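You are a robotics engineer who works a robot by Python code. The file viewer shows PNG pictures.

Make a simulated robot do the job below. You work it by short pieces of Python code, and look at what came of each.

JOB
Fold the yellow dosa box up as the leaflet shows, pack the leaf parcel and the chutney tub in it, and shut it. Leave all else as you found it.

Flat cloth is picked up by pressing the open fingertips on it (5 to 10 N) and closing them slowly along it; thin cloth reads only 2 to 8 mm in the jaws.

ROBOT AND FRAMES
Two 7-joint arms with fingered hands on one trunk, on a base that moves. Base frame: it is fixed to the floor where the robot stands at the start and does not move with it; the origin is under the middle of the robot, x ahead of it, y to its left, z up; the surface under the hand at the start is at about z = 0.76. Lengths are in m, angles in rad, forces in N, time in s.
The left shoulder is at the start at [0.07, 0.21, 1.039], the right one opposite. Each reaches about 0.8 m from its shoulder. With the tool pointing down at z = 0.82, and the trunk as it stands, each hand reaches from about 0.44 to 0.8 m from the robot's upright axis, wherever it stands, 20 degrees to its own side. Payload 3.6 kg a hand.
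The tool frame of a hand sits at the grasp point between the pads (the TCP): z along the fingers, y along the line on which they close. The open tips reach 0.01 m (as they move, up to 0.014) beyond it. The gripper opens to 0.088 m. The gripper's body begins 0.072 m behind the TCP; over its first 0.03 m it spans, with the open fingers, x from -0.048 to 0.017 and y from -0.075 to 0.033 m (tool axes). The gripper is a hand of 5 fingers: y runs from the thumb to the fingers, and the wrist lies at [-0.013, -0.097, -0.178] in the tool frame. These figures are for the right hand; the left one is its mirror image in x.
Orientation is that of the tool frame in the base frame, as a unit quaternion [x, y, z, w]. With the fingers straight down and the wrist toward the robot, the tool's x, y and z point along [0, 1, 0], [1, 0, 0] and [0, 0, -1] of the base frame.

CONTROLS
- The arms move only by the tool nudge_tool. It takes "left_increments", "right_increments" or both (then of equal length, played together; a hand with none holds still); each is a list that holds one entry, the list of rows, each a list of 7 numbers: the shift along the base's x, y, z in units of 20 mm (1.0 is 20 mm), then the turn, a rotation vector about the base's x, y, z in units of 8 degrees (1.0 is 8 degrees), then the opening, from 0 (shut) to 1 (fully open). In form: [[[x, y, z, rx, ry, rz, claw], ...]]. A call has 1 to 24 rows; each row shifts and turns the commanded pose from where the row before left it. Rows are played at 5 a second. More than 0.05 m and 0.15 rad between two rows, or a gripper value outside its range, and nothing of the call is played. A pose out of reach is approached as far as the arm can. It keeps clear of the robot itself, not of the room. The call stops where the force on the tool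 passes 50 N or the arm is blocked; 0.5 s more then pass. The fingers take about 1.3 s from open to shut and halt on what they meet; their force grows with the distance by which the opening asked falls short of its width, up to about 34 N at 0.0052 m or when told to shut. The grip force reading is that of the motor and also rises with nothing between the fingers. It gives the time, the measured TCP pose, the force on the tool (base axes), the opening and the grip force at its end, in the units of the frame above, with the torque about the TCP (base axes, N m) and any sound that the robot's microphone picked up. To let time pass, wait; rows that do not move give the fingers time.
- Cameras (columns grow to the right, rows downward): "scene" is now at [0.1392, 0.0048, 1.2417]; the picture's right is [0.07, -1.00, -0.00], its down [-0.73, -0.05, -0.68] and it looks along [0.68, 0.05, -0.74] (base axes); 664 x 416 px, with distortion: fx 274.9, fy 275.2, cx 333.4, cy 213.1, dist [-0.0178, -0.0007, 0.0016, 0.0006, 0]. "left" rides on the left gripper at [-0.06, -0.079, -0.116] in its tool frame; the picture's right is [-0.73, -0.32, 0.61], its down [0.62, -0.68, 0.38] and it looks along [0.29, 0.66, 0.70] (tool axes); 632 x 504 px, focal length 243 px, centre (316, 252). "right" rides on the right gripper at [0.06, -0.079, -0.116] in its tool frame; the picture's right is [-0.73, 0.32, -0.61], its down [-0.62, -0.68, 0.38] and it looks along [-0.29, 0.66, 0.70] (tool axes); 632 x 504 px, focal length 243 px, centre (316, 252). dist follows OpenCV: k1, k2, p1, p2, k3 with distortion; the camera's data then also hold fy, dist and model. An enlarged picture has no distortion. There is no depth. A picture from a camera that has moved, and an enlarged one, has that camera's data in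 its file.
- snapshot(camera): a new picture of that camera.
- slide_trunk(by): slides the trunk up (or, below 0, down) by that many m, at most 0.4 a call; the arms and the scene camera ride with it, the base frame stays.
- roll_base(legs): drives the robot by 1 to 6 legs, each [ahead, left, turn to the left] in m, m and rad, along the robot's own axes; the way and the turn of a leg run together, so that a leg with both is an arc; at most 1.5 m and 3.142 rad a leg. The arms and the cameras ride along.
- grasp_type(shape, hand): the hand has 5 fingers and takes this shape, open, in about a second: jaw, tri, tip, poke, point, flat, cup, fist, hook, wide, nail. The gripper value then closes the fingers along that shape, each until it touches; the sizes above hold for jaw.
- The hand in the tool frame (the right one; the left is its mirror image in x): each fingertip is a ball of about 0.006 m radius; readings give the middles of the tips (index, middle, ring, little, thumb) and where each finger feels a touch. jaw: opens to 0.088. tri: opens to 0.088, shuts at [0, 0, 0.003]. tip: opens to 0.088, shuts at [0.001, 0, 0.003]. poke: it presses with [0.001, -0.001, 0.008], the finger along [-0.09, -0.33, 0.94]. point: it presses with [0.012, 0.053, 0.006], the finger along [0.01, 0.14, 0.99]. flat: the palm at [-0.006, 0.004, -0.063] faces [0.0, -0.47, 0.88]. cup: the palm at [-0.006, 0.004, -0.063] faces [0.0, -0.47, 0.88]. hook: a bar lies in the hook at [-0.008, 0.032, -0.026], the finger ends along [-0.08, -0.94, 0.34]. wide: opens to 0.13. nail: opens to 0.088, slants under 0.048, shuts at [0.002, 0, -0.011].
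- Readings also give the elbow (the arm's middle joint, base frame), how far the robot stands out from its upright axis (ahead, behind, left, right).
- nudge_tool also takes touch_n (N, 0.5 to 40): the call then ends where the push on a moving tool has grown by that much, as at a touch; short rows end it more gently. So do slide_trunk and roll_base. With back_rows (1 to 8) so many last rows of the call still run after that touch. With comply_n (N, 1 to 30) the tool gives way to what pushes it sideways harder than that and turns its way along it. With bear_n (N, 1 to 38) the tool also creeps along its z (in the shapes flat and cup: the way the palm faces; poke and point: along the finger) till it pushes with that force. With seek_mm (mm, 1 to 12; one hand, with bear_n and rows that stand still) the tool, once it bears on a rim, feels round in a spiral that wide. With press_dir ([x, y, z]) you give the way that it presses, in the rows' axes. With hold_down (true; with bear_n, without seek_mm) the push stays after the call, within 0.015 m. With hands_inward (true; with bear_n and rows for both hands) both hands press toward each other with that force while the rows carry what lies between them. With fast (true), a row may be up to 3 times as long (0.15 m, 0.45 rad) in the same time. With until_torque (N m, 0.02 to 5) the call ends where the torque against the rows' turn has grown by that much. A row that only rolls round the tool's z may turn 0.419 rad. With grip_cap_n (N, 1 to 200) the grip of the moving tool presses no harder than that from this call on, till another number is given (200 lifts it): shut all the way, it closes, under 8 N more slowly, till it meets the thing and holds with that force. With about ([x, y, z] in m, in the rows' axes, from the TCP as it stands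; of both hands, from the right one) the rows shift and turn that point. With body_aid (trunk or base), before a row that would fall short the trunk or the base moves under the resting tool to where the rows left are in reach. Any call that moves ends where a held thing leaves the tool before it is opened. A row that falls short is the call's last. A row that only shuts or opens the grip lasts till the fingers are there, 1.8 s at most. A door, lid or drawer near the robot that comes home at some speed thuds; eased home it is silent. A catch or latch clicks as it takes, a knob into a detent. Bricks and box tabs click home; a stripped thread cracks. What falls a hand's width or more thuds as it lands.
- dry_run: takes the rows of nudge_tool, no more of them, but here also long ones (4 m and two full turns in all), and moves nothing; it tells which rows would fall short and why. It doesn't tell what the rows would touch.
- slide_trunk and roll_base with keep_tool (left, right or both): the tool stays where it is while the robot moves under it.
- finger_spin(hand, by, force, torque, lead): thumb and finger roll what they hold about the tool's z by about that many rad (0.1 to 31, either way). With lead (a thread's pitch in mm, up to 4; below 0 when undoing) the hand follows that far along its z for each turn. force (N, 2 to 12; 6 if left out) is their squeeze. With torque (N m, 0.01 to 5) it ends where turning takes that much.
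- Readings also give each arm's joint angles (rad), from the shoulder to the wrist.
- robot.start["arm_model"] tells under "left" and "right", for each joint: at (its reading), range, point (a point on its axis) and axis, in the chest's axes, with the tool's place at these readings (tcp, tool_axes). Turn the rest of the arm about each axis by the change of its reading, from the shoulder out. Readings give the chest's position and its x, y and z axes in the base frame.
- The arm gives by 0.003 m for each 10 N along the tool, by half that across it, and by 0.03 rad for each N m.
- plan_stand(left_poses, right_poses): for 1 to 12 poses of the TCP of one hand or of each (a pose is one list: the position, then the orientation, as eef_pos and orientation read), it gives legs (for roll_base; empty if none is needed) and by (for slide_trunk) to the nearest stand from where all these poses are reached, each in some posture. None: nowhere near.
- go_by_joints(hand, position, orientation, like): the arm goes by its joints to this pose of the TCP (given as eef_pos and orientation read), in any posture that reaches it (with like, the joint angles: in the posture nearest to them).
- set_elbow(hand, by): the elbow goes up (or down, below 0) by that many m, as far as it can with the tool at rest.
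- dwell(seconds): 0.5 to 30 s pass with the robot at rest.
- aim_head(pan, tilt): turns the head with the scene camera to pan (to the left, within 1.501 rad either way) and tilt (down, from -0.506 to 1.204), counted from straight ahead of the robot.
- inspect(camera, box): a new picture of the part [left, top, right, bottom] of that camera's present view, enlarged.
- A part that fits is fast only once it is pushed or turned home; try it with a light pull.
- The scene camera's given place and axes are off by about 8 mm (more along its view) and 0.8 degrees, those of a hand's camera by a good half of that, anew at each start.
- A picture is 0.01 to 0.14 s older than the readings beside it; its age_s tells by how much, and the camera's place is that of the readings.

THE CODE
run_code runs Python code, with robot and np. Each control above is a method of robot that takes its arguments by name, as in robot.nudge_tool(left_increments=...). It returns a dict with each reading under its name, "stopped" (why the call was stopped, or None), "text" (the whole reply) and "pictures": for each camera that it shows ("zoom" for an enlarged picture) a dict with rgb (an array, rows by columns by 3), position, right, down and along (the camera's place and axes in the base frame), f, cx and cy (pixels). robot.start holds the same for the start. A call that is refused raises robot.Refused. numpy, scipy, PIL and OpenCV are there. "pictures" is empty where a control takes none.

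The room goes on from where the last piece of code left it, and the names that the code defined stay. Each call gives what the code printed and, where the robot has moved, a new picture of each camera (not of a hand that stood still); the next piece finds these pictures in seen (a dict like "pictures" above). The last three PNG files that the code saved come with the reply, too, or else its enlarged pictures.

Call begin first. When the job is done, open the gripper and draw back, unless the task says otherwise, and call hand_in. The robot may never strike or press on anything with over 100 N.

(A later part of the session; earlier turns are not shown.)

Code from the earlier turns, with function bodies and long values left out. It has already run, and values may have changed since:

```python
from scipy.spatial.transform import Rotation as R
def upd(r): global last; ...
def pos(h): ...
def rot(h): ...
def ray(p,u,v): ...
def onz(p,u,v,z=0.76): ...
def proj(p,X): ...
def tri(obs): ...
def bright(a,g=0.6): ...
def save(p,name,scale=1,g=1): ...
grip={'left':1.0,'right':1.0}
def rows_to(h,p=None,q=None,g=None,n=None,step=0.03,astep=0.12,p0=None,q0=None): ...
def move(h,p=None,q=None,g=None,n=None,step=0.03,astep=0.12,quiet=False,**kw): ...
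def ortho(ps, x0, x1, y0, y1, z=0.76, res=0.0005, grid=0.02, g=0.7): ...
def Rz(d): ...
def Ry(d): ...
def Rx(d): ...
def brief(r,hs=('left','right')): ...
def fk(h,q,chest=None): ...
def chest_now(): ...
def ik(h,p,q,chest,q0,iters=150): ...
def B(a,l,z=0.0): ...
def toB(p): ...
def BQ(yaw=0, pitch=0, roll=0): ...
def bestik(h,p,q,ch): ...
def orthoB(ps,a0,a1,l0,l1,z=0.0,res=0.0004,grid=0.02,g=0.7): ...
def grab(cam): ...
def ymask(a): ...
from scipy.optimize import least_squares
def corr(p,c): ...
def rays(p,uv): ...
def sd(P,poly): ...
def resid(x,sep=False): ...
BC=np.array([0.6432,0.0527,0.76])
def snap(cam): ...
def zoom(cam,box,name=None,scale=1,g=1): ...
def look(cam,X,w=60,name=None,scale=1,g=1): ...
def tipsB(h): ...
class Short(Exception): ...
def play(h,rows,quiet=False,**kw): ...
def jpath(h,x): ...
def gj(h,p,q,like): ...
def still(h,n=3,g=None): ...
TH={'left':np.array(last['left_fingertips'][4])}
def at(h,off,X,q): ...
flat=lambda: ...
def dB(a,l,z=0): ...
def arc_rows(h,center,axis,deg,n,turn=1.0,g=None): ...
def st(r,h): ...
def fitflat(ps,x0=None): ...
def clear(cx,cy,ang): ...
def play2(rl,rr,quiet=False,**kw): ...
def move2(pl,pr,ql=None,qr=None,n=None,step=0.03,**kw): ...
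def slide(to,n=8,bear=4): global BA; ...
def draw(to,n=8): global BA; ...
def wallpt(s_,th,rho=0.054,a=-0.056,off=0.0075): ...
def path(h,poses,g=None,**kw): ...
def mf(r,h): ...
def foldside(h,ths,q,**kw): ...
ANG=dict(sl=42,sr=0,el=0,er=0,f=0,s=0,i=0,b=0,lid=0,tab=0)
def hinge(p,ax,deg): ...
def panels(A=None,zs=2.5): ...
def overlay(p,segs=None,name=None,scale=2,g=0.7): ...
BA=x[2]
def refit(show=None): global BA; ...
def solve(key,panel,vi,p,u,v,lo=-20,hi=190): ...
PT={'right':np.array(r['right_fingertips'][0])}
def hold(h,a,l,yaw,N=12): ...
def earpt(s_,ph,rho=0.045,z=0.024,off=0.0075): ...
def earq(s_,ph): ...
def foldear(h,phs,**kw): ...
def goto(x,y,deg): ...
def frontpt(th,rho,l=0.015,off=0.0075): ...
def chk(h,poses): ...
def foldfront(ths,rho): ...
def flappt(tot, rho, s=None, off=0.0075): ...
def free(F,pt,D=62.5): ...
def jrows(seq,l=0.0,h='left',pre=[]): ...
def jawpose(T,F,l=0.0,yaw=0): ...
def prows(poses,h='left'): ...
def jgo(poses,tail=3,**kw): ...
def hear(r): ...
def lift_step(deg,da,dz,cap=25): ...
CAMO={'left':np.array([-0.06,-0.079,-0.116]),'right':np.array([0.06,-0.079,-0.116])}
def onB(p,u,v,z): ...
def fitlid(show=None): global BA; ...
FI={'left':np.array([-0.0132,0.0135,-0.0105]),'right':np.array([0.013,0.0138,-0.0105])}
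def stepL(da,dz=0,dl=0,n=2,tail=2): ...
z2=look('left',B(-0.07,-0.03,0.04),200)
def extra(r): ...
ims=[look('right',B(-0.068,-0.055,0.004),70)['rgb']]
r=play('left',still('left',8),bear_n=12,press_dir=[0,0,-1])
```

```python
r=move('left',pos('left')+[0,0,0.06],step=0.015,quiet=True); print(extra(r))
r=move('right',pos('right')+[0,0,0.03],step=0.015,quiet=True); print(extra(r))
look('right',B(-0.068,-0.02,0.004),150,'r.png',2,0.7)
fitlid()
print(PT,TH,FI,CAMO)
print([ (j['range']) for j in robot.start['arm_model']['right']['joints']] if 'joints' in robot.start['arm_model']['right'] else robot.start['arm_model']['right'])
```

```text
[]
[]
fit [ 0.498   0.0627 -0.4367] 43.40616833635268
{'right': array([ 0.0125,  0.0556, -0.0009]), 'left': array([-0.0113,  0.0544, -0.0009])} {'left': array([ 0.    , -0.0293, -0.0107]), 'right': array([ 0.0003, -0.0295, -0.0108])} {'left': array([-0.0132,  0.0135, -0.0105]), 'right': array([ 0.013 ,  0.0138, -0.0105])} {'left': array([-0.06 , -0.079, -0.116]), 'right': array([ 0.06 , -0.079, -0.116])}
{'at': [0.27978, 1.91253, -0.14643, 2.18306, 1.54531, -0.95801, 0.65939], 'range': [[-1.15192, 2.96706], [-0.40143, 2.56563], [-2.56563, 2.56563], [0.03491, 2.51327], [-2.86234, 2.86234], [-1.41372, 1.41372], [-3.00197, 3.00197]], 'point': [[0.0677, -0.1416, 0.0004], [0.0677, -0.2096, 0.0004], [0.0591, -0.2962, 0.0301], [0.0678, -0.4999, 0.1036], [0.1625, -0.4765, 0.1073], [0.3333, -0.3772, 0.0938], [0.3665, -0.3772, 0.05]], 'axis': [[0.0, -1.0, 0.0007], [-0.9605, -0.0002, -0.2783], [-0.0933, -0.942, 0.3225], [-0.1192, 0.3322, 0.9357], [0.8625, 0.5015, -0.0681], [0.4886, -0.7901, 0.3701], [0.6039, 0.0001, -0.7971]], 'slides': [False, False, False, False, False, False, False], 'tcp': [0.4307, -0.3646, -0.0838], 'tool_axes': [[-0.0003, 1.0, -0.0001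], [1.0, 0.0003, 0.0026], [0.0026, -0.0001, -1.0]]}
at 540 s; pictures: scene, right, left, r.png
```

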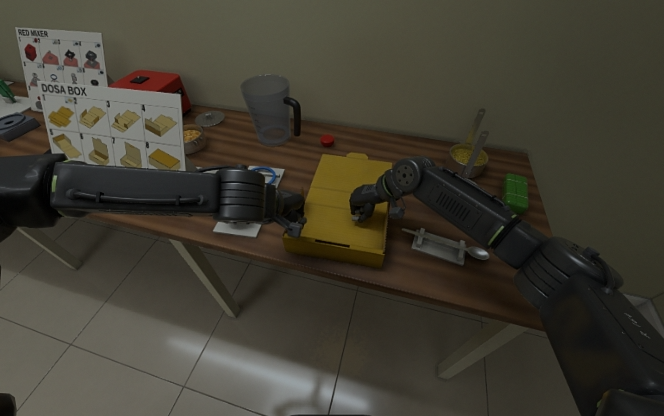

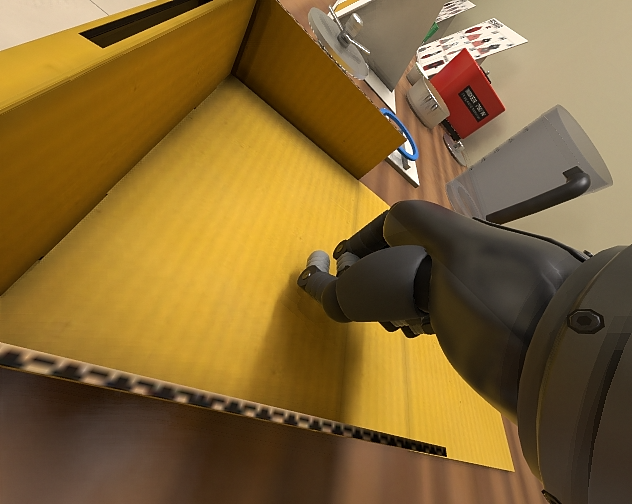

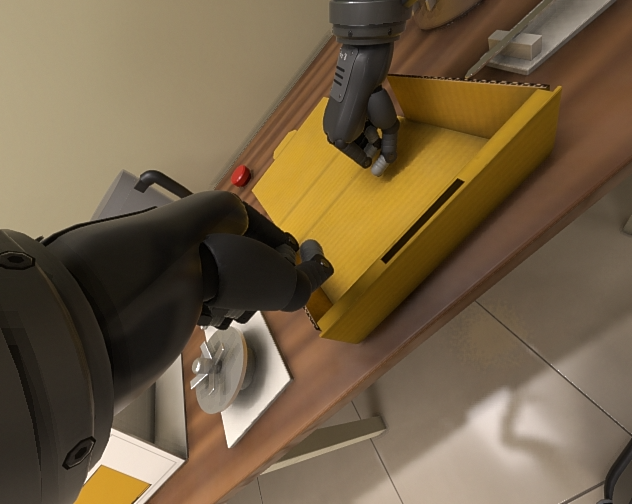

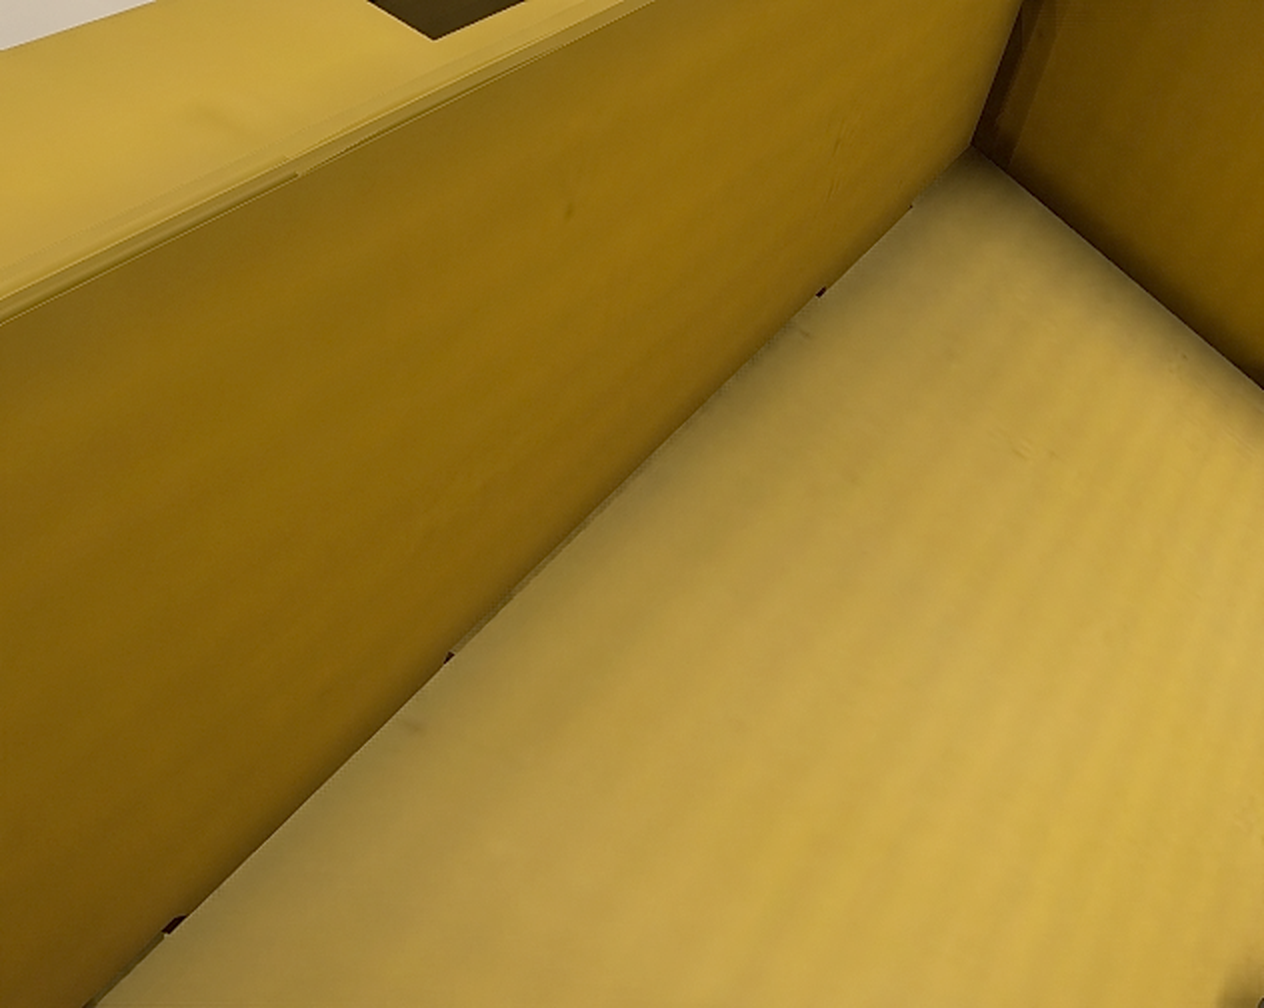

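```python
def qzy(z,y):
    z=np.array(z,float);z/=np.linalg.norm(z); y=np.array(y,float); y=y-z*(y@z); y/=np.linalg.norm(y)
    return Rz(BA)*R.from_matrix(np.c_[np.cross(y,z),y,z])
def fq(az,dn,roll):
    # tool z: azimuth az (deg from +a toward +l), dn below horizontal; roll 0: y up (palm down), +90: y toward the left of z, 180: y down
    z=np.array([np.cos(np.radians(az))*np.cos(np.radians(dn)),np.sin(np.radians(az))*np.cos(np.radians(dn)),-np.sin(np.radians(dn))])
    up=np.array([0,0,1.])-z*z[2]; up/=np.linalg.norm(up); lf=np.cross(up,z)
    return qzy(z,up*np.cos(np.radians(roll))+lf*np.sin(np.radians(roll)))
def backpt(th,r,l,off=0.0):
    t=np.radians(th); return B(0.0815+r*np.cos(t)+off*np.sin(t),l,0.0013+r*np.sin(t)-off*np.cos(t))
for az,dn,roll in [(90,15,0),(90,20,-90),(90,30,-90),(70,20,-90),(90,20,-135),(90,20,180),(70,20,-45),(90,10,-60),(90,20,90),(90,30,-60)]:
    q=fq(az,dn,roll); print(az,dn,roll,'wrist off',q.apply([-0.013,-0.097,-0.178]).round(2))
    chk('right',[(at('right',PT['right'],backpt(th,0.12,-0.095,0.007),q),q) for th in (30,60,92)])
```

```text
90 15 0 wrist off [ 0.01 -0.2  -0.05]
   [ 0.201 -0.109  0.001] [ 1.    0.2  -0.38  0.03  2.39 -1.41 -2.08] 0.1339 0.00 [ 0.32 -0.24  0.93]
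   [ 0.16  -0.109  0.048] [ 1.02  0.22 -0.35  0.03  2.4  -1.41 -2.03] 0.1020 0.00 [ 0.32 -0.24  0.94]
   [ 0.097 -0.109  0.068] [ 1.    0.23 -0.34  0.03  2.37 -1.41 -2.05] 0.0827 0.00 [ 0.32 -0.24  0.93]
90 20 -90 wrist off [-0.1  -0.17  0.05]
   [ 0.133 -0.098  0.043] [ 0.62  0.53 -0.63  1.16  1.82 -0.45  0.2 ] 0.0000 0.93 [ 0.27 -0.32  0.9 ]
   [ 0.092 -0.098  0.09 ] [ 0.62  0.75 -0.79  1.52  1.53 -0.31  0.74] 0.0000 1.00 [ 0.26 -0.38  0.92]
   [ 0.029 -0.098  0.109] [ 0.46  0.86 -0.72  1.84  1.   -0.32  1.29] 0.0000 0.67 [ 0.22 -0.41  0.92]
90 30 -90 wrist off [-0.1  -0.16  0.08]
   [ 0.133 -0.1    0.044] [ 0.74  0.64 -0.86  1.25  1.53 -0.4   0.58] 0.0000 1.02 [ 0.28 -0.34  0.93]
   [ 0.092 -0.1    0.09 ] [ 0.72  0.8  -0.9   1.58  1.16 -0.41  1.09] 0.0000 0.93 [ 0.27 -0.39  0.95]
   [ 0.029 -0.1    0.11 ] [ 0.55  0.9  -0.77  1.89  0.85 -0.5   1.41] 0.0000 0.62 [ 0.23 -0.42  0.94]
70 20 -90 wrist off [-0.15 -0.13  0.05]
   [ 0.136 -0.079  0.043] [ 0.4   0.28 -0.33  1.4   0.54 -0.41  1.19] 0.0000 0.69 [ 0.22 -0.27  0.84]
   [ 0.094 -0.079  0.09 ] [ 0.29  0.27 -0.25  1.71  0.41 -0.62  1.3 ] 0.0000 0.67 [ 0.19 -0.27  0.83]
   [ 0.031 -0.079  0.109] [ 0.12  0.27 -0.23  2.    0.29 -0.74  1.39] 0.0000 0.52 [ 0.14 -0.28  0.81]
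90 20 -135 wrist off [-0.08 -0.15  0.12]
   [ 0.141 -0.084  0.084] [ 0.96  0.63 -0.98  1.25  1.33 -0.8   1.64] 0.0000 0.61 [ 0.32 -0.33  0.97]
   [ 0.099 -0.084  0.13 ] [ 0.98  0.76 -0.99  1.55  1.25 -0.86  1.89] 0.0000 0.55 [ 0.31 -0.37  0.99]
   [ 0.036 -0.084  0.15 ] [ 0.92  0.89 -0.98  1.87  1.13 -0.91  2.13] 0.0000 0.51 [ 0.28 -0.4   0.99]
90 20 180 wrist off [-0.01 -0.13  0.15]
   [ 0.176 -0.075  0.107] [ 1.41  0.11 -1.03  0.08  1.62 -1.38  1.64] 0.0068 0.04 [ 0.37 -0.2   1.05]
   [ 0.135 -0.075  0.154] [ 2.97 -0.38  0.04  0.03  2.67 -1.41 -3.  ] 1.1542 0.00 [ 0.06 -0.1   1.39]
   [ 0.072 -0.075  0.173] [ 2.97  0.07 -0.2   0.03  2.41 -1.41 -3.  ] 1.0968 0.00 [ 0.09 -0.24  1.41]
70 20 -45 wrist off [-0.12 -0.16 -0.01]
   [ 0.155 -0.099  0.01 ] [ 0.57  0.11  0.08  0.72  2.09 -0.8  -1.36] 0.0000 0.51 [ 0.26 -0.22  0.87]
   [ 0.114 -0.099  0.056] [ 0.34  0.14  0.02  1.25  1.88 -0.63 -0.98] 0.0000 0.54 [ 0.2  -0.24  0.83]
   [ 0.05  -0.099  0.076] [ 0.12  0.19 -0.03  1.61  1.76 -0.52 -0.76] 0.0000 0.59 [ 0.14 -0.26  0.81]
90 10 -60 wrist off [-0.08 -0.19 -0.03]
   [ 0.147 -0.101  0.017] [ 0.77  0.18 -0.07  0.35  2.22 -1.11 -1.13] 0.0162 0.30 [ 0.33 -0.22  0.95]
   [ 0.106 -0.101  0.064] [ 0.48  0.2  -0.    0.99  2.02 -0.94 -0.76] 0.0000 0.47 [ 0.24 -0.25  0.85]
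   [ 0.042 -0.101  0.083] [ 0.23  0.21  0.01  1.42  1.91 -0.84 -0.55] 0.0000 0.57 [ 0.17 -0.26  0.82]
90 20 90 wrist off [ 0.1  -0.16  0.07]
   [ 0.245 -0.09   0.067] [ 1.16  0.3  -0.77  0.35  2.02 -1.38 -2.88] 0.2417 0.04 [ 0.36 -0.2   1.03]
   [ 0.203 -0.09   0.113] [ 1.22  0.33 -0.81  0.35  2.06 -1.38 -2.89] 0.2350 0.03 [ 0.37 -0.2   1.05]
   [ 0.14  -0.09   0.133] [ 1.24  0.35 -0.86  0.35  2.13 -1.41 -2.91] 0.2450 0.00 [ 0.37 -0.21  1.06]
90 30 -60 wrist off [-0.08 -0.18  0.04]
   [ 0.147 -0.114  0.021] [ 0.68  0.34 -0.32  0.76  2.01 -0.83 -0.82] 0.0000 0.58 [ 0.28 -0.27  0.9 ]
   [ 0.106 -0.114  0.068] [ 0.49  0.46 -0.31  1.25  1.82 -0.71 -0.45] 0.0000 0.70 [ 0.24 -0.31  0.87]
   [ 0.042 -0.114  0.088] [ 0.29  0.57 -0.29  1.63  1.68 -0.61 -0.19] 0.0000 0.81 [ 0.19 -0.35  0.86]
at 540 s; pictures: none, as the robot has not moved
```

```python
r=move('right',B(0.05,-0.06,0.14),quiet=True)
r=upd(robot.grasp_type(shape='point',hand='right')); grip['right']=1
print(r['right_fingertips'])
QR=fq(90,20,-135)
p=at('right',PT['right'],B(0.17,-0.14,0.17),QR)
rows=rows_to('right',p,QR); print(len(rows)); print(robot.dry_run(right_increments=[rows])['text'])
r=play('right',rows); print(r['right_joint angles'],r['right_elbow'])
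fitlid('f.png')
```

```text
[[0.0116, 0.0536, -0.0019], [-0.0081, -0.0053, -0.0445], [-0.021, -0.0091, -0.0471], [-0.0307, -0.0079, -0.0527], [0.016, 0.0279, -0.0232]]
20
every row is in reach
right fingertips at the last pose, as now bent (base frame): [[0.666, -0.08, 0.936], [0.609, -0.11, 0.977], [0.598, -0.115, 0.972], [0.591, -0.122, 0.967], [0.65, -0.093, 0.963]]
t=548.0 stop=None
 right p=[ 0.6199 -0.0692  0.9628] q=[ 0.758  0.309  0.22  -0.531] F=[0.4, 0.0, -0.1] w=0.0001 gf=0.1
[1.091, 0.833, -0.918, 1.504, 1.421, -1.009, 1.777] [0.306, -0.3865, 1.0202]
fit [ 0.4976  0.0618 -0.2415] 0.38845310657451004
at 548 s; pictures: scene, right, f.png
```

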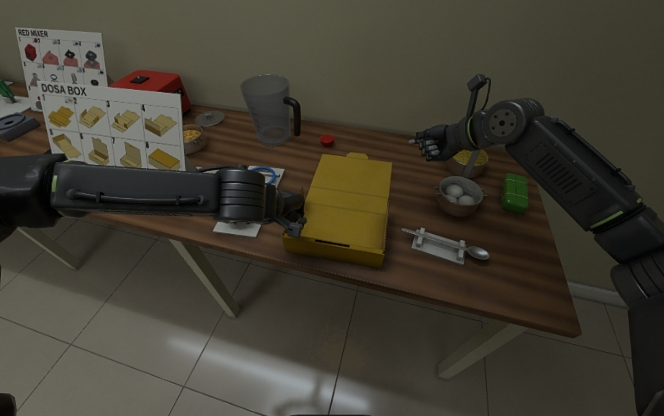

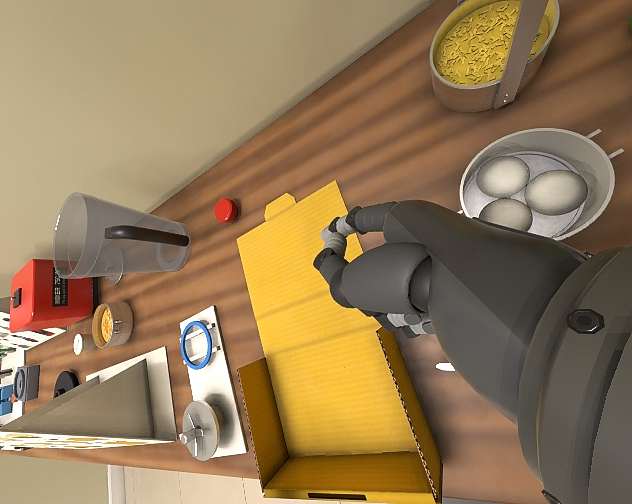

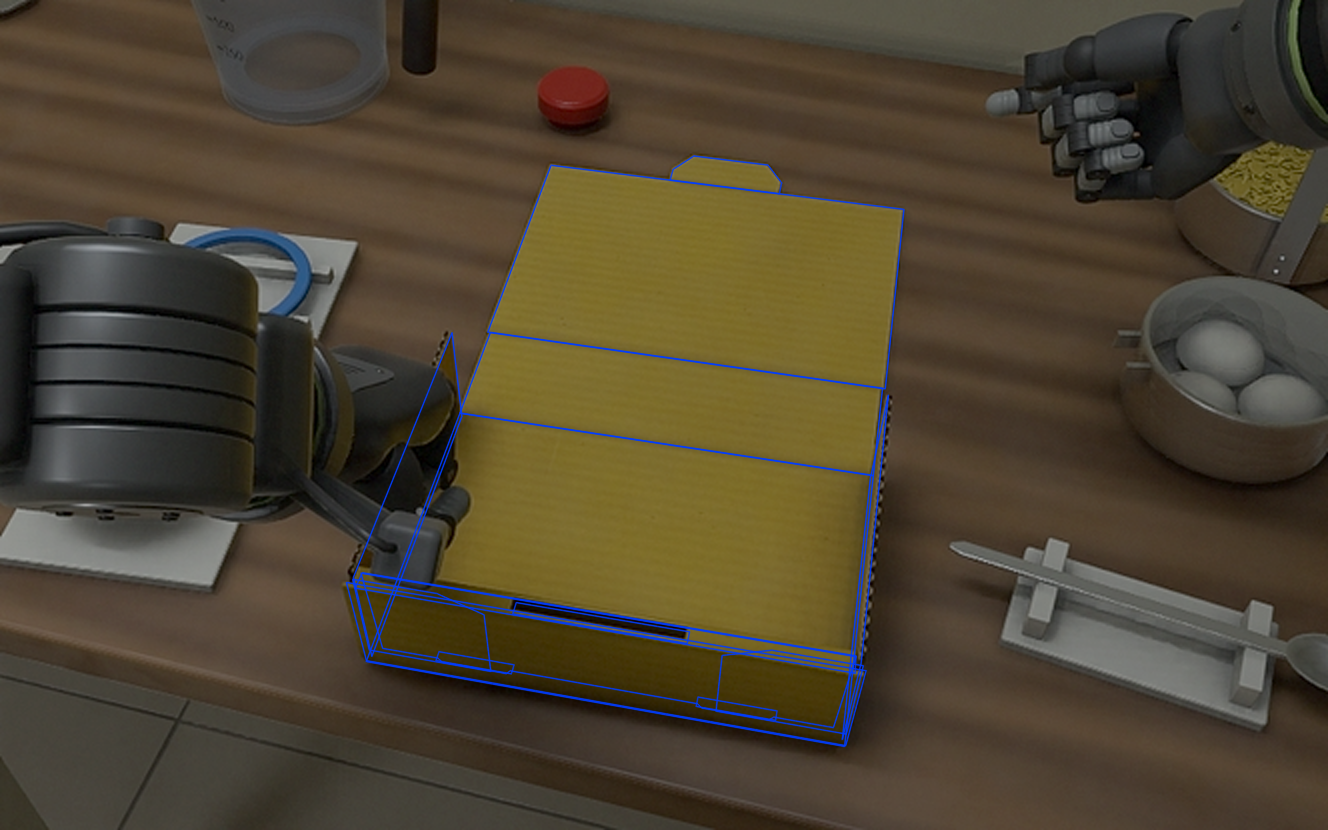

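```python
r=move('left',B(-0.075,0.04,0.125),quiet=True)
r=upd(robot.grasp_type(shape='jaw',hand='left')); grip['left']=1
q=BQ(0,0); pg=B(-0.0755,0.025,0.040)
piv=B(-0.082,0,0.0); ax=dB(0,-1,0)
poses=[(pg,q)]+[(piv+R.from_rotvec(ax*np.radians(t)).apply(pg-piv),R.from_rotvec(ax*np.radians(t))*q) for t in (10,20)]
print([toB(piv+R.from_rotvec(ax*np.radians(20)).apply(B(0.2,0,0)-piv))])
chk('left',poses)
r=move('left',pg+[0,0,0.06],q,g=0.42,quiet=True)
r=move('left',pg,q,step=0.02,touch_n=3)
print(tipsB('left').round(1))
```

```text
[array([0.183 , 0.    , 0.0964])]
   [-0.075  0.025  0.04 ] [ 1.47  0.47 -1.89  1.96  0.67 -1.19  1.56] 0.0000 0.23 [0.23 0.36 1.07]
   [-0.083  0.025  0.041] [ 1.37  0.52 -1.87  2.07  0.37 -1.28  1.65] 0.0000 0.13 [0.22 0.37 1.04]
   [-0.09   0.025  0.04 ] [ 1.15  0.57 -1.75  2.13  0.04 -1.37  1.61] 0.0000 0.04 [0.19 0.38 0.99]
t=555.0 stop=None
 left p=[0.4226 0.088  0.8002] q=[ 0.71   0.704  0.001 -0.002] F=[-0.1, -0.6, -0.2] w=0.0374 gf=0.0
[[ -50.8   20.9   34.8]
 [ -51.3   34.3   34.9]
 [ -50.5   49.    38.8]
 [ -48.5   60.8   48.4]
 [-100.3   26.1   36.1]]
at 555 s; pictures: scene, left
```

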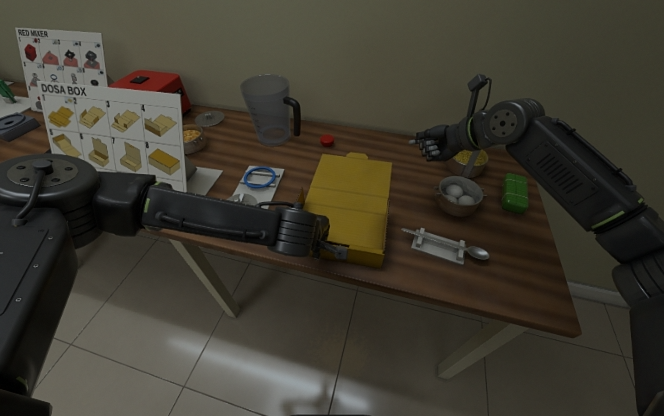

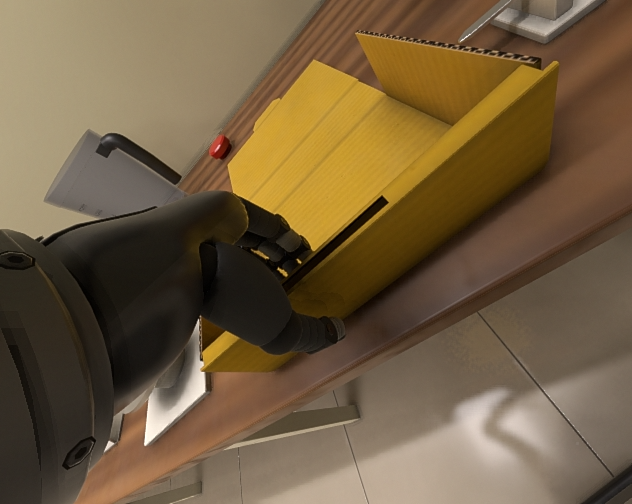

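```python
r=play('left',still('left',4,0.0),grip_cap_n=18); grip['left']=0.0
print(tipsB('left').round(1))
rows=arc_rows('left',piv,ax,18,9)
r=play('left',rows+still('left',2)); print(extra(r))
z=look('scene',B(0.1,0,0.03),130,'f.png',2,0.7)
```

```text
t=557.5 stop=None
 left p=[0.4228 0.0881 0.799 ] q=[ 0.71   0.704  0.001 -0.002] F=[0.7, -0.2, -0.5] w=0.0048 gf=18.2
  | left_mean force: [-0.11, 0.03, 0.22]
  | left_touch: [[-0.0084, 0.0056, 0.003], [0.0079, 0.0052, 0.0025], [0.0234, 0.0018, 0.0003], [0.0347, -0.0003, -0.0101], [-0.0021, -0.0073, 0.0026]]
  | right_mean force: [-0.12, -0.06, -0.15]
[[-66.8  18.3  34. ]
 [-68.2  35.2  33.8]
 [-68.9  49.6  37.1]
 [-69.8  61.8  46.9]
 [-84.9  23.5  34.5]]
t=559.9 stop=None
 left p=[0.4126 0.088  0.7998] q=[0.702 0.695 0.108 0.111] F=[0.9, -0.5, -0.5] w=0.0057 gf=17.4
  | left_mean force: [-0.03, -0.27, -0.26]
  | left_touch: [[-0.0057, 0.006, 0.0029], [0.0087, 0.0043, 0.0014], [0.0223, 0.002, -0.0009], [0.0343, 0.001, -0.0111], [-0.0003, -0.0064, 0.0028]]
  | right_mean force: [0.1, 0.04, -0.06]
[]
at 560 s; pictures: scene, left, f.png
```

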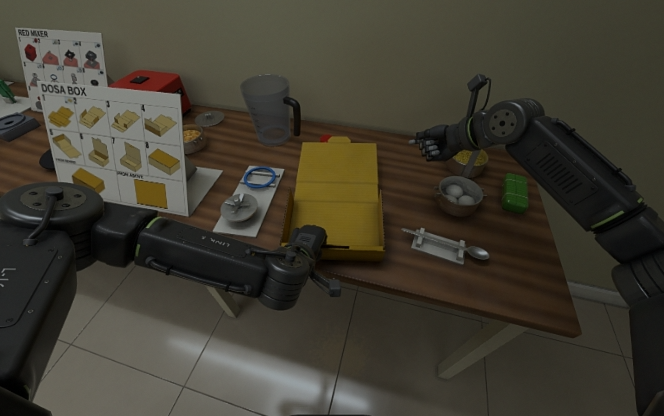

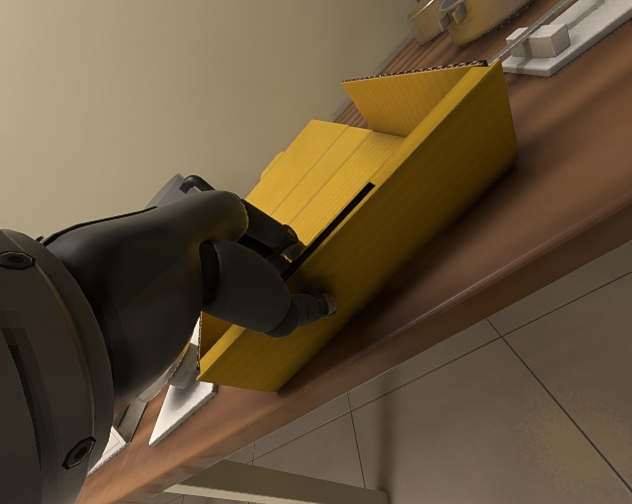

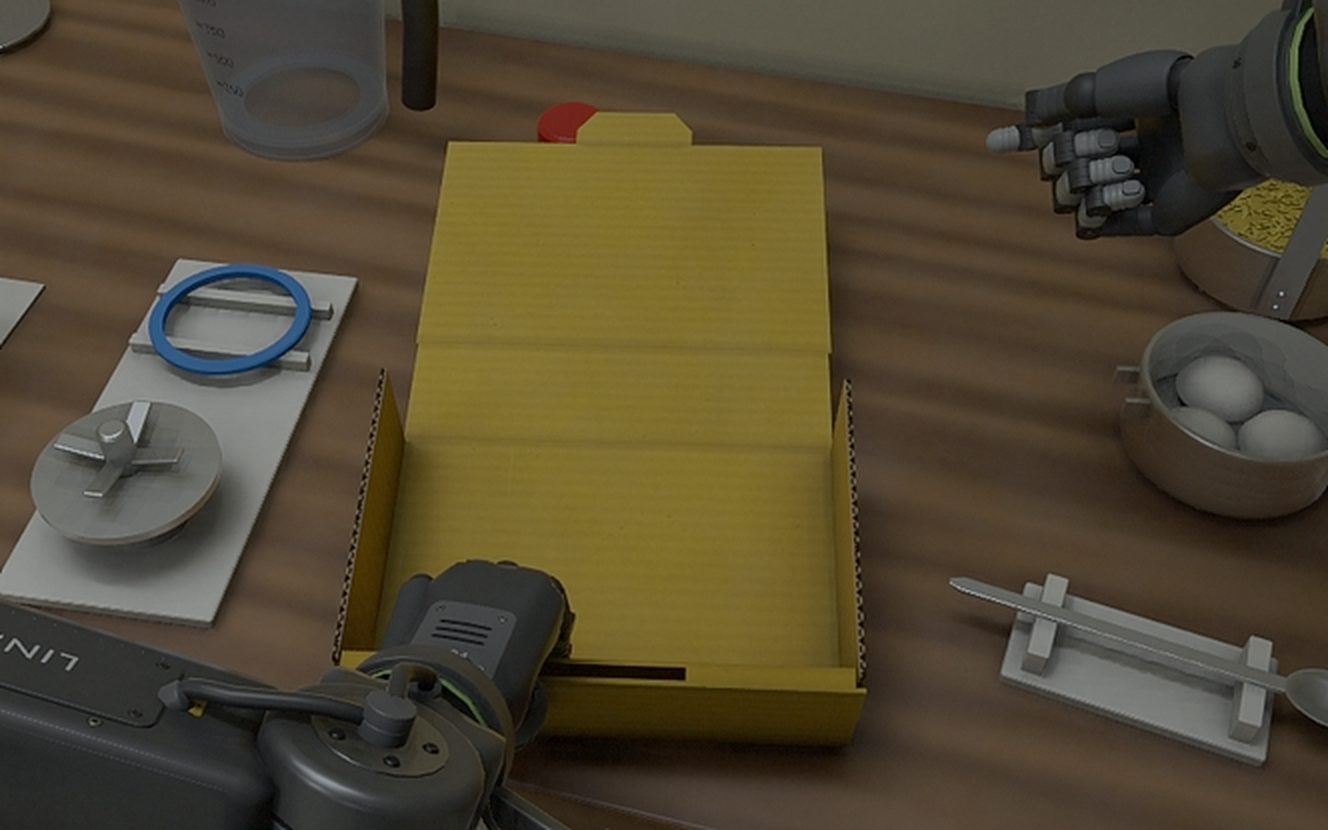

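```python
def local(A=None,zs=2.5):
    return {k:np.array([toB(x) for x in v]) for k,v in panels(A,zs).items()}
def fit6(obs,free=(),x0=None,A0=None):
    # obs: (pic, panel, idx, u, v); returns pose (t, rotvec in box frame) + free angles
    A=dict(ANG if A0 is None else A0)
    def build(x):
        A2=dict(A); A2.update({k:x[6+i] for i,k in enumerate(free)}); L=local(A2,1.3)
        Rm=R.from_rotvec(x[3:6]); return {k:BC+Rz(BA).apply(Rm.apply(v)+x[:3]) for k,v in L.items()}
    def f(x):
        P=build(x); return np.concatenate([proj(p,P[k][i])[0]-[u,v] for p,k,i,u,v in obs])
    x=np.r_[np.zeros(6),[A[k] for k in free]] if x0 is None else x0
    s=least_squares(f,x,x_scale=[.003]*3+[.02]*3+[2]*len(free))
    print('t',(s.x[:3]*1000).round(1),'rot',np.degrees(s.x[3:6]).round(1),dict(zip(free,s.x[6:].round(1))),'res',np.abs(s.fun).max().round(2))
    return s.x,build(s.x)
h=lambda u,v:(u/2-0.25,v/2-0.25)
obs=[(z,'f',2,*h(863,690)),(z,'f',3,*h(851,742)),(z,'sr',1,*h(849,381)),(z,'sl',1,*h(384,370)),(z,'b',0,*h(405,443)),(z,'b',3,*h(832,449)),(z,'lid',0,*h(415,344)),(z,'lid',3,*h(832,353)),(z,'lid',1,*h(448,141)),(z,'lid',2,*h(822,148))]
x,P=fit6(obs,('b','lid'))
for k in ('base','b','lid','sr'): print(k,(np.array([toB(v) for v in P[k]])*1000).round(0).tolist())
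zr=snap('right'); overlay(zr,list(P.values()),'r.png',2)
```

```text
t [-0.2 11.2 11.7] rot [-0.6 -8.9  8.7] {'b': np.float64(0.1), 'lid': np.float64(-0.9)} res 1.98
base [[63.0, 133.0, 23.0], [-96.0, 109.0, -2.0], [-62.0, -111.0, 3.0], [96.0, -86.0, 28.0]]
b [[63.0, 133.0, 23.0], [125.0, 143.0, 33.0], [159.0, -77.0, 38.0], [96.0, -86.0, 28.0]]
lid [[125.0, 145.0, 33.0], [281.0, 169.0, 55.0], [314.0, -54.0, 60.0], [159.0, -78.0, 38.0]]
sr [[95.0, -86.0, 28.0], [85.0, -87.0, 89.0], [-68.0, -110.0, 65.0], [-58.0, -110.0, 4.0]]
at 560 s; pictures: r.png
```

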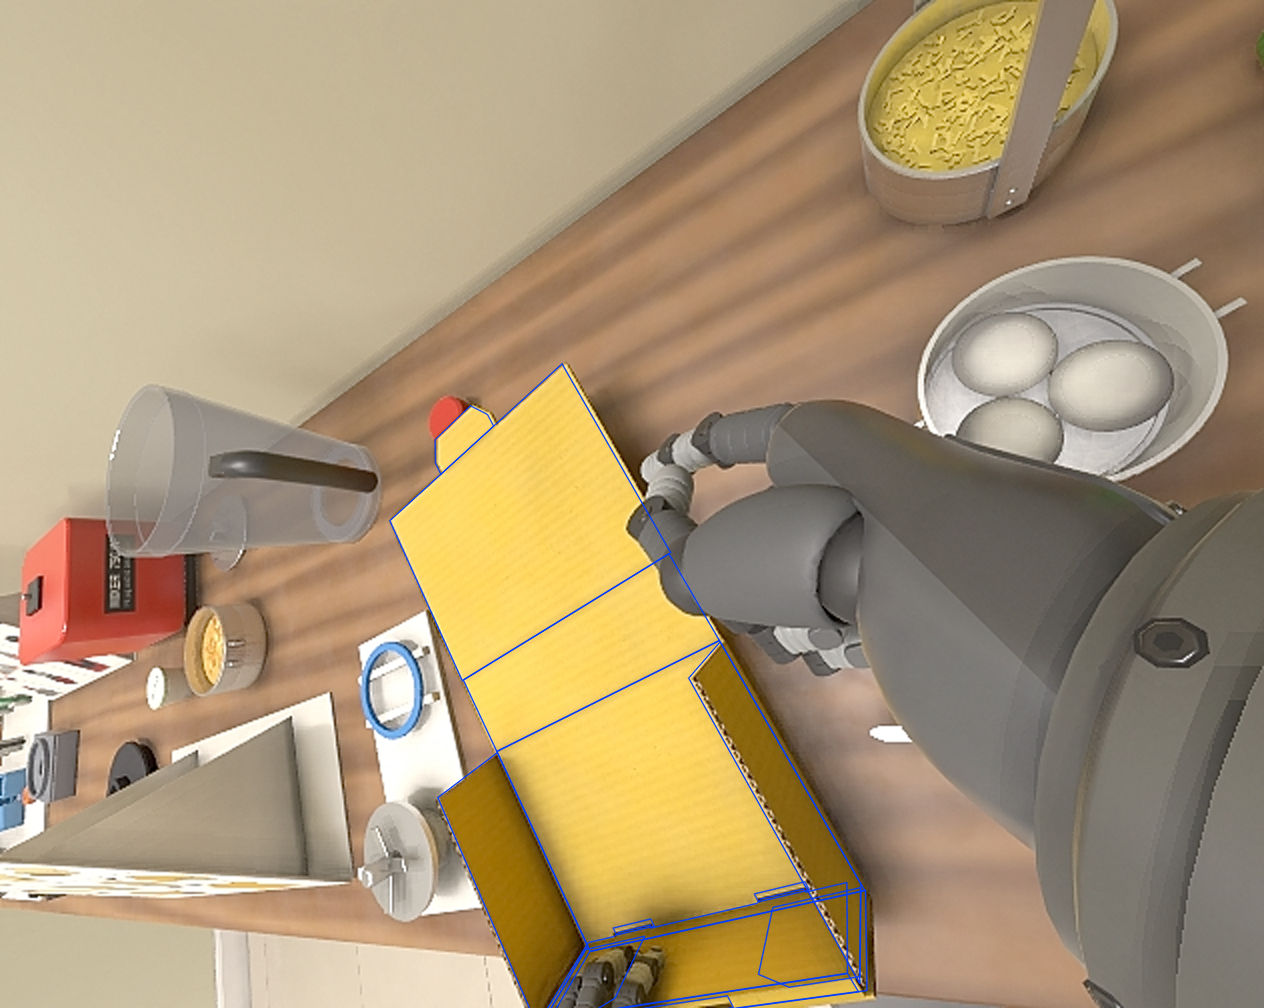

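```python
QR=fq(96,20,-135)
def rtip(a,l,z,q=None): q=QR if q is None else q; return at('right',PT['right'],B(a/1000,l/1000,z/1000),q),q
PT['right']=np.array([0.0116,0.0536,-0.0019])
r=move('right',*rtip(207,-92,110),quiet=True)
r=move('right',*rtip(207,-92,29),step=0.02,touch_n=3)
print(tipsB('right').round(1))
z=look('scene',B(0.17,-0.1,0.03),70,'f.png',2,0.7)
zr=look('right',B(0.2,-0.08,0.04),110); overlay(zr,list(P.values()),'r.png',2)
```

```text
t=565.0 stop=None
 right p=[ 0.6571 -0.0235  0.8184] q=[ 0.741  0.351  0.194 -0.539] F=[-0.2, 0.1, 0.4] w=0.0001 gf=0.1
  | left_touch: [[-0.0038, 0.0057, 0.004], [0.0065, 0.0032, 0.0019], [0.022, 0.0024, -0.0003], -, [0.0006, -0.0065, 0.0038]]
[[ 207.4  -89.8   28.9]
 [ 154.5 -130.9   72.7]
 [ 144.8 -140.2   65.5]
 [ 138.9 -147.    60.8]
 [ 190.5 -105.2   56.5]]
at 565 s; pictures: scene, right, f.png, r.png
```

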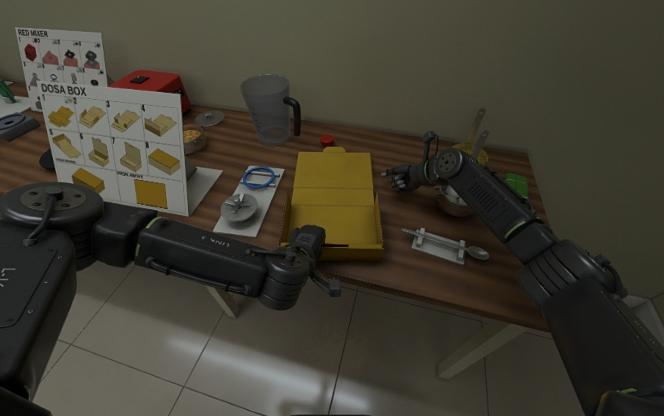

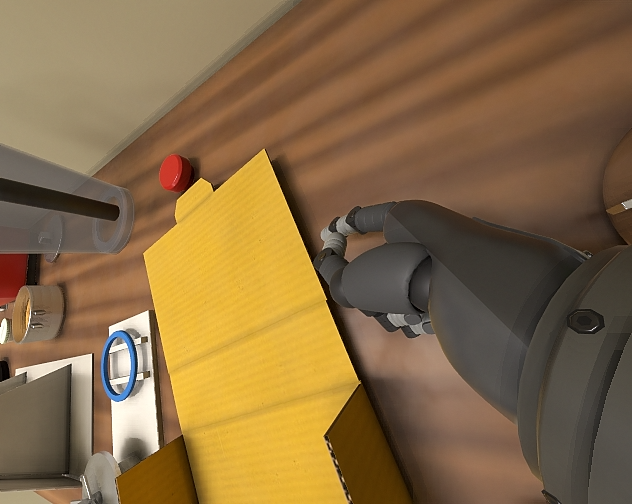

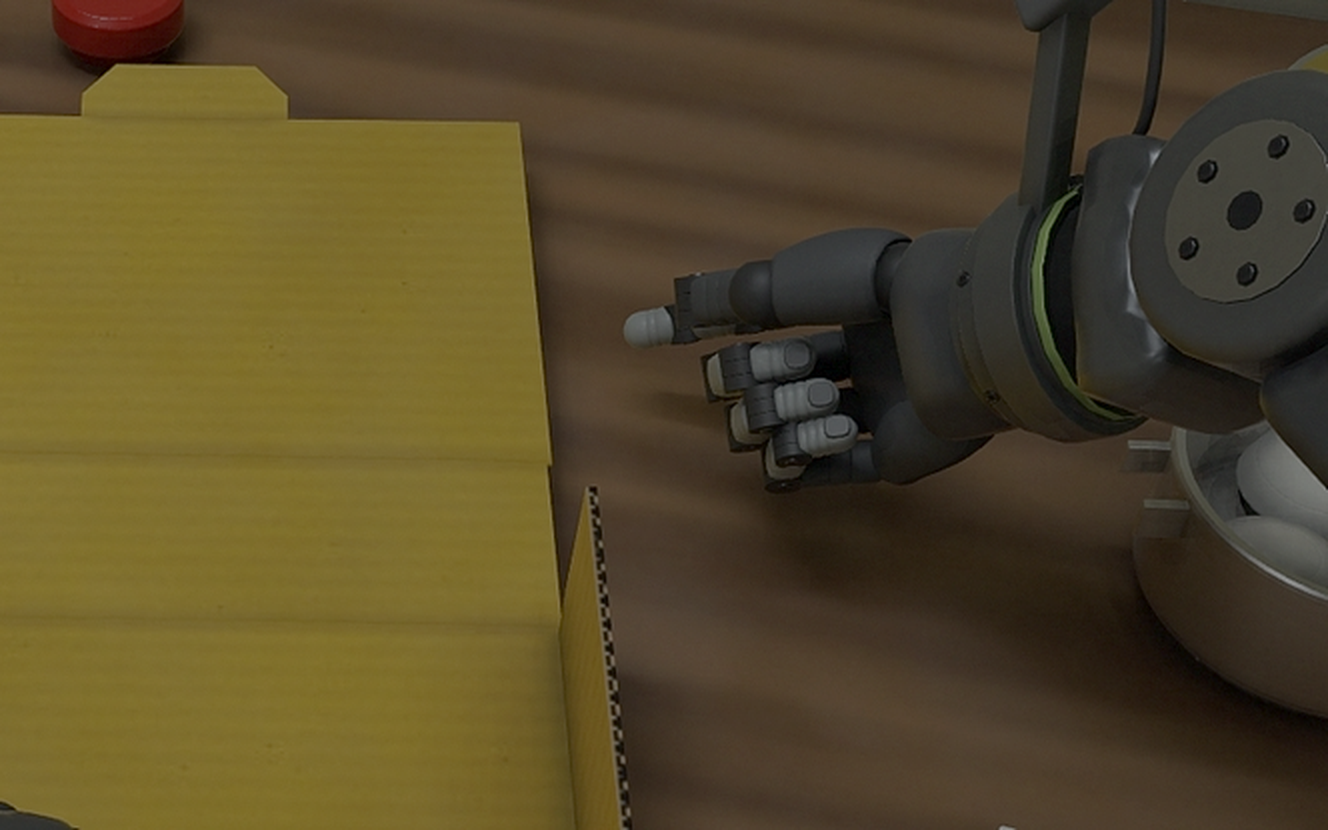

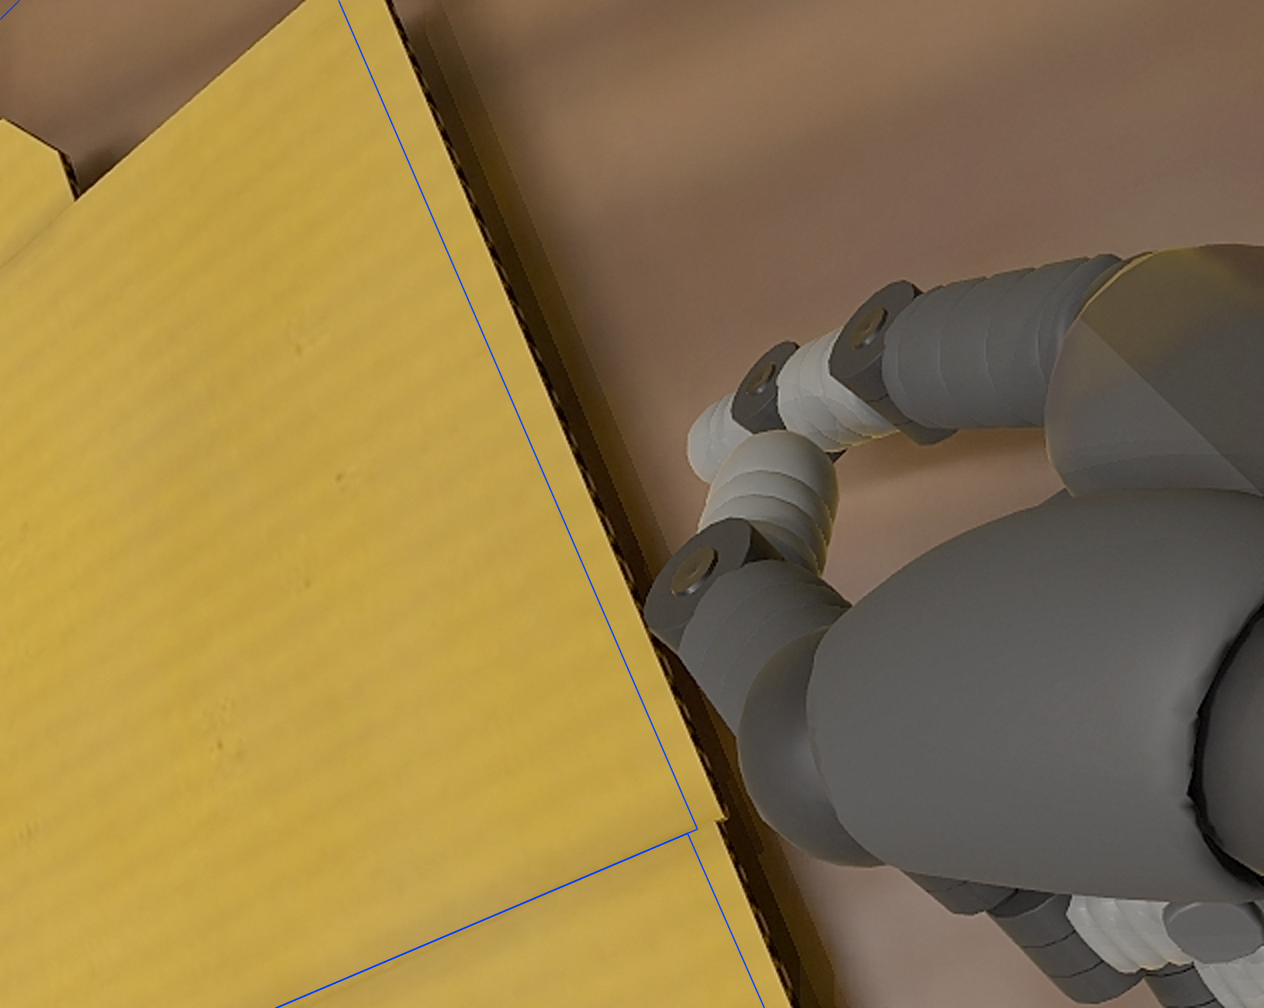

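```python
r=play('left',still('left',4,0.0),grip_cap_n=26,bear_n=7,press_dir=[0,0,-1])
d=Rz(8).apply([-1,0,0])*0.002/0.02
r=play('left',[[*map(float,d),0,0,0,0.0] for _ in range(5)]+still('left',2),bear_n=7,press_dir=[0,0,-1],hold_down=True); print(extra(r))
z=look('scene',B(0.1,0,0.03),130,'f.png',2,0.7)
zr=look('right',B(0.2,-0.08,0.04),160); overlay(zr,list(P.values()),'r.png',2)
```

```text
t=566.0 stop=None
 left p=[0.4115 0.0883 0.7987] q=[0.701 0.695 0.108 0.113] F=[-0.2, 0.9, 7.8] w=0.0050 gf=26.3
  | left_mean force: [-0.34, 0.35, 4.19]
  | left_touch: [[-0.0057, 0.0065, 0.0041], [0.0079, 0.0042, 0.0019], [0.0222, 0.002, -0.0011], -, [0.001, -0.0071, 0.0028]]
  | right_mean force: [-0.22, -0.22, -0.15]
t=567.7 stop=None
 left p=[0.4027 0.0867 0.7978] q=[0.701 0.695 0.111 0.114] F=[1.7, 0.6, 6.6] w=0.0049 gf=25.9
  | left_mean force: [2.13, 0.53, 6.46]
  | left_still pressing with: 7
  | left_touch: [[-0.005, 0.0053, 0.0031], [0.0088, 0.0035, 0.0017], [0.0217, 0.0005, -0.0006], -, [0.0009, -0.007, 0.0024]]
  | right_mean force: [0.21, -0.03, 0.04]
[]
at 568 s; pictures: scene, left, f.png, r.png
```

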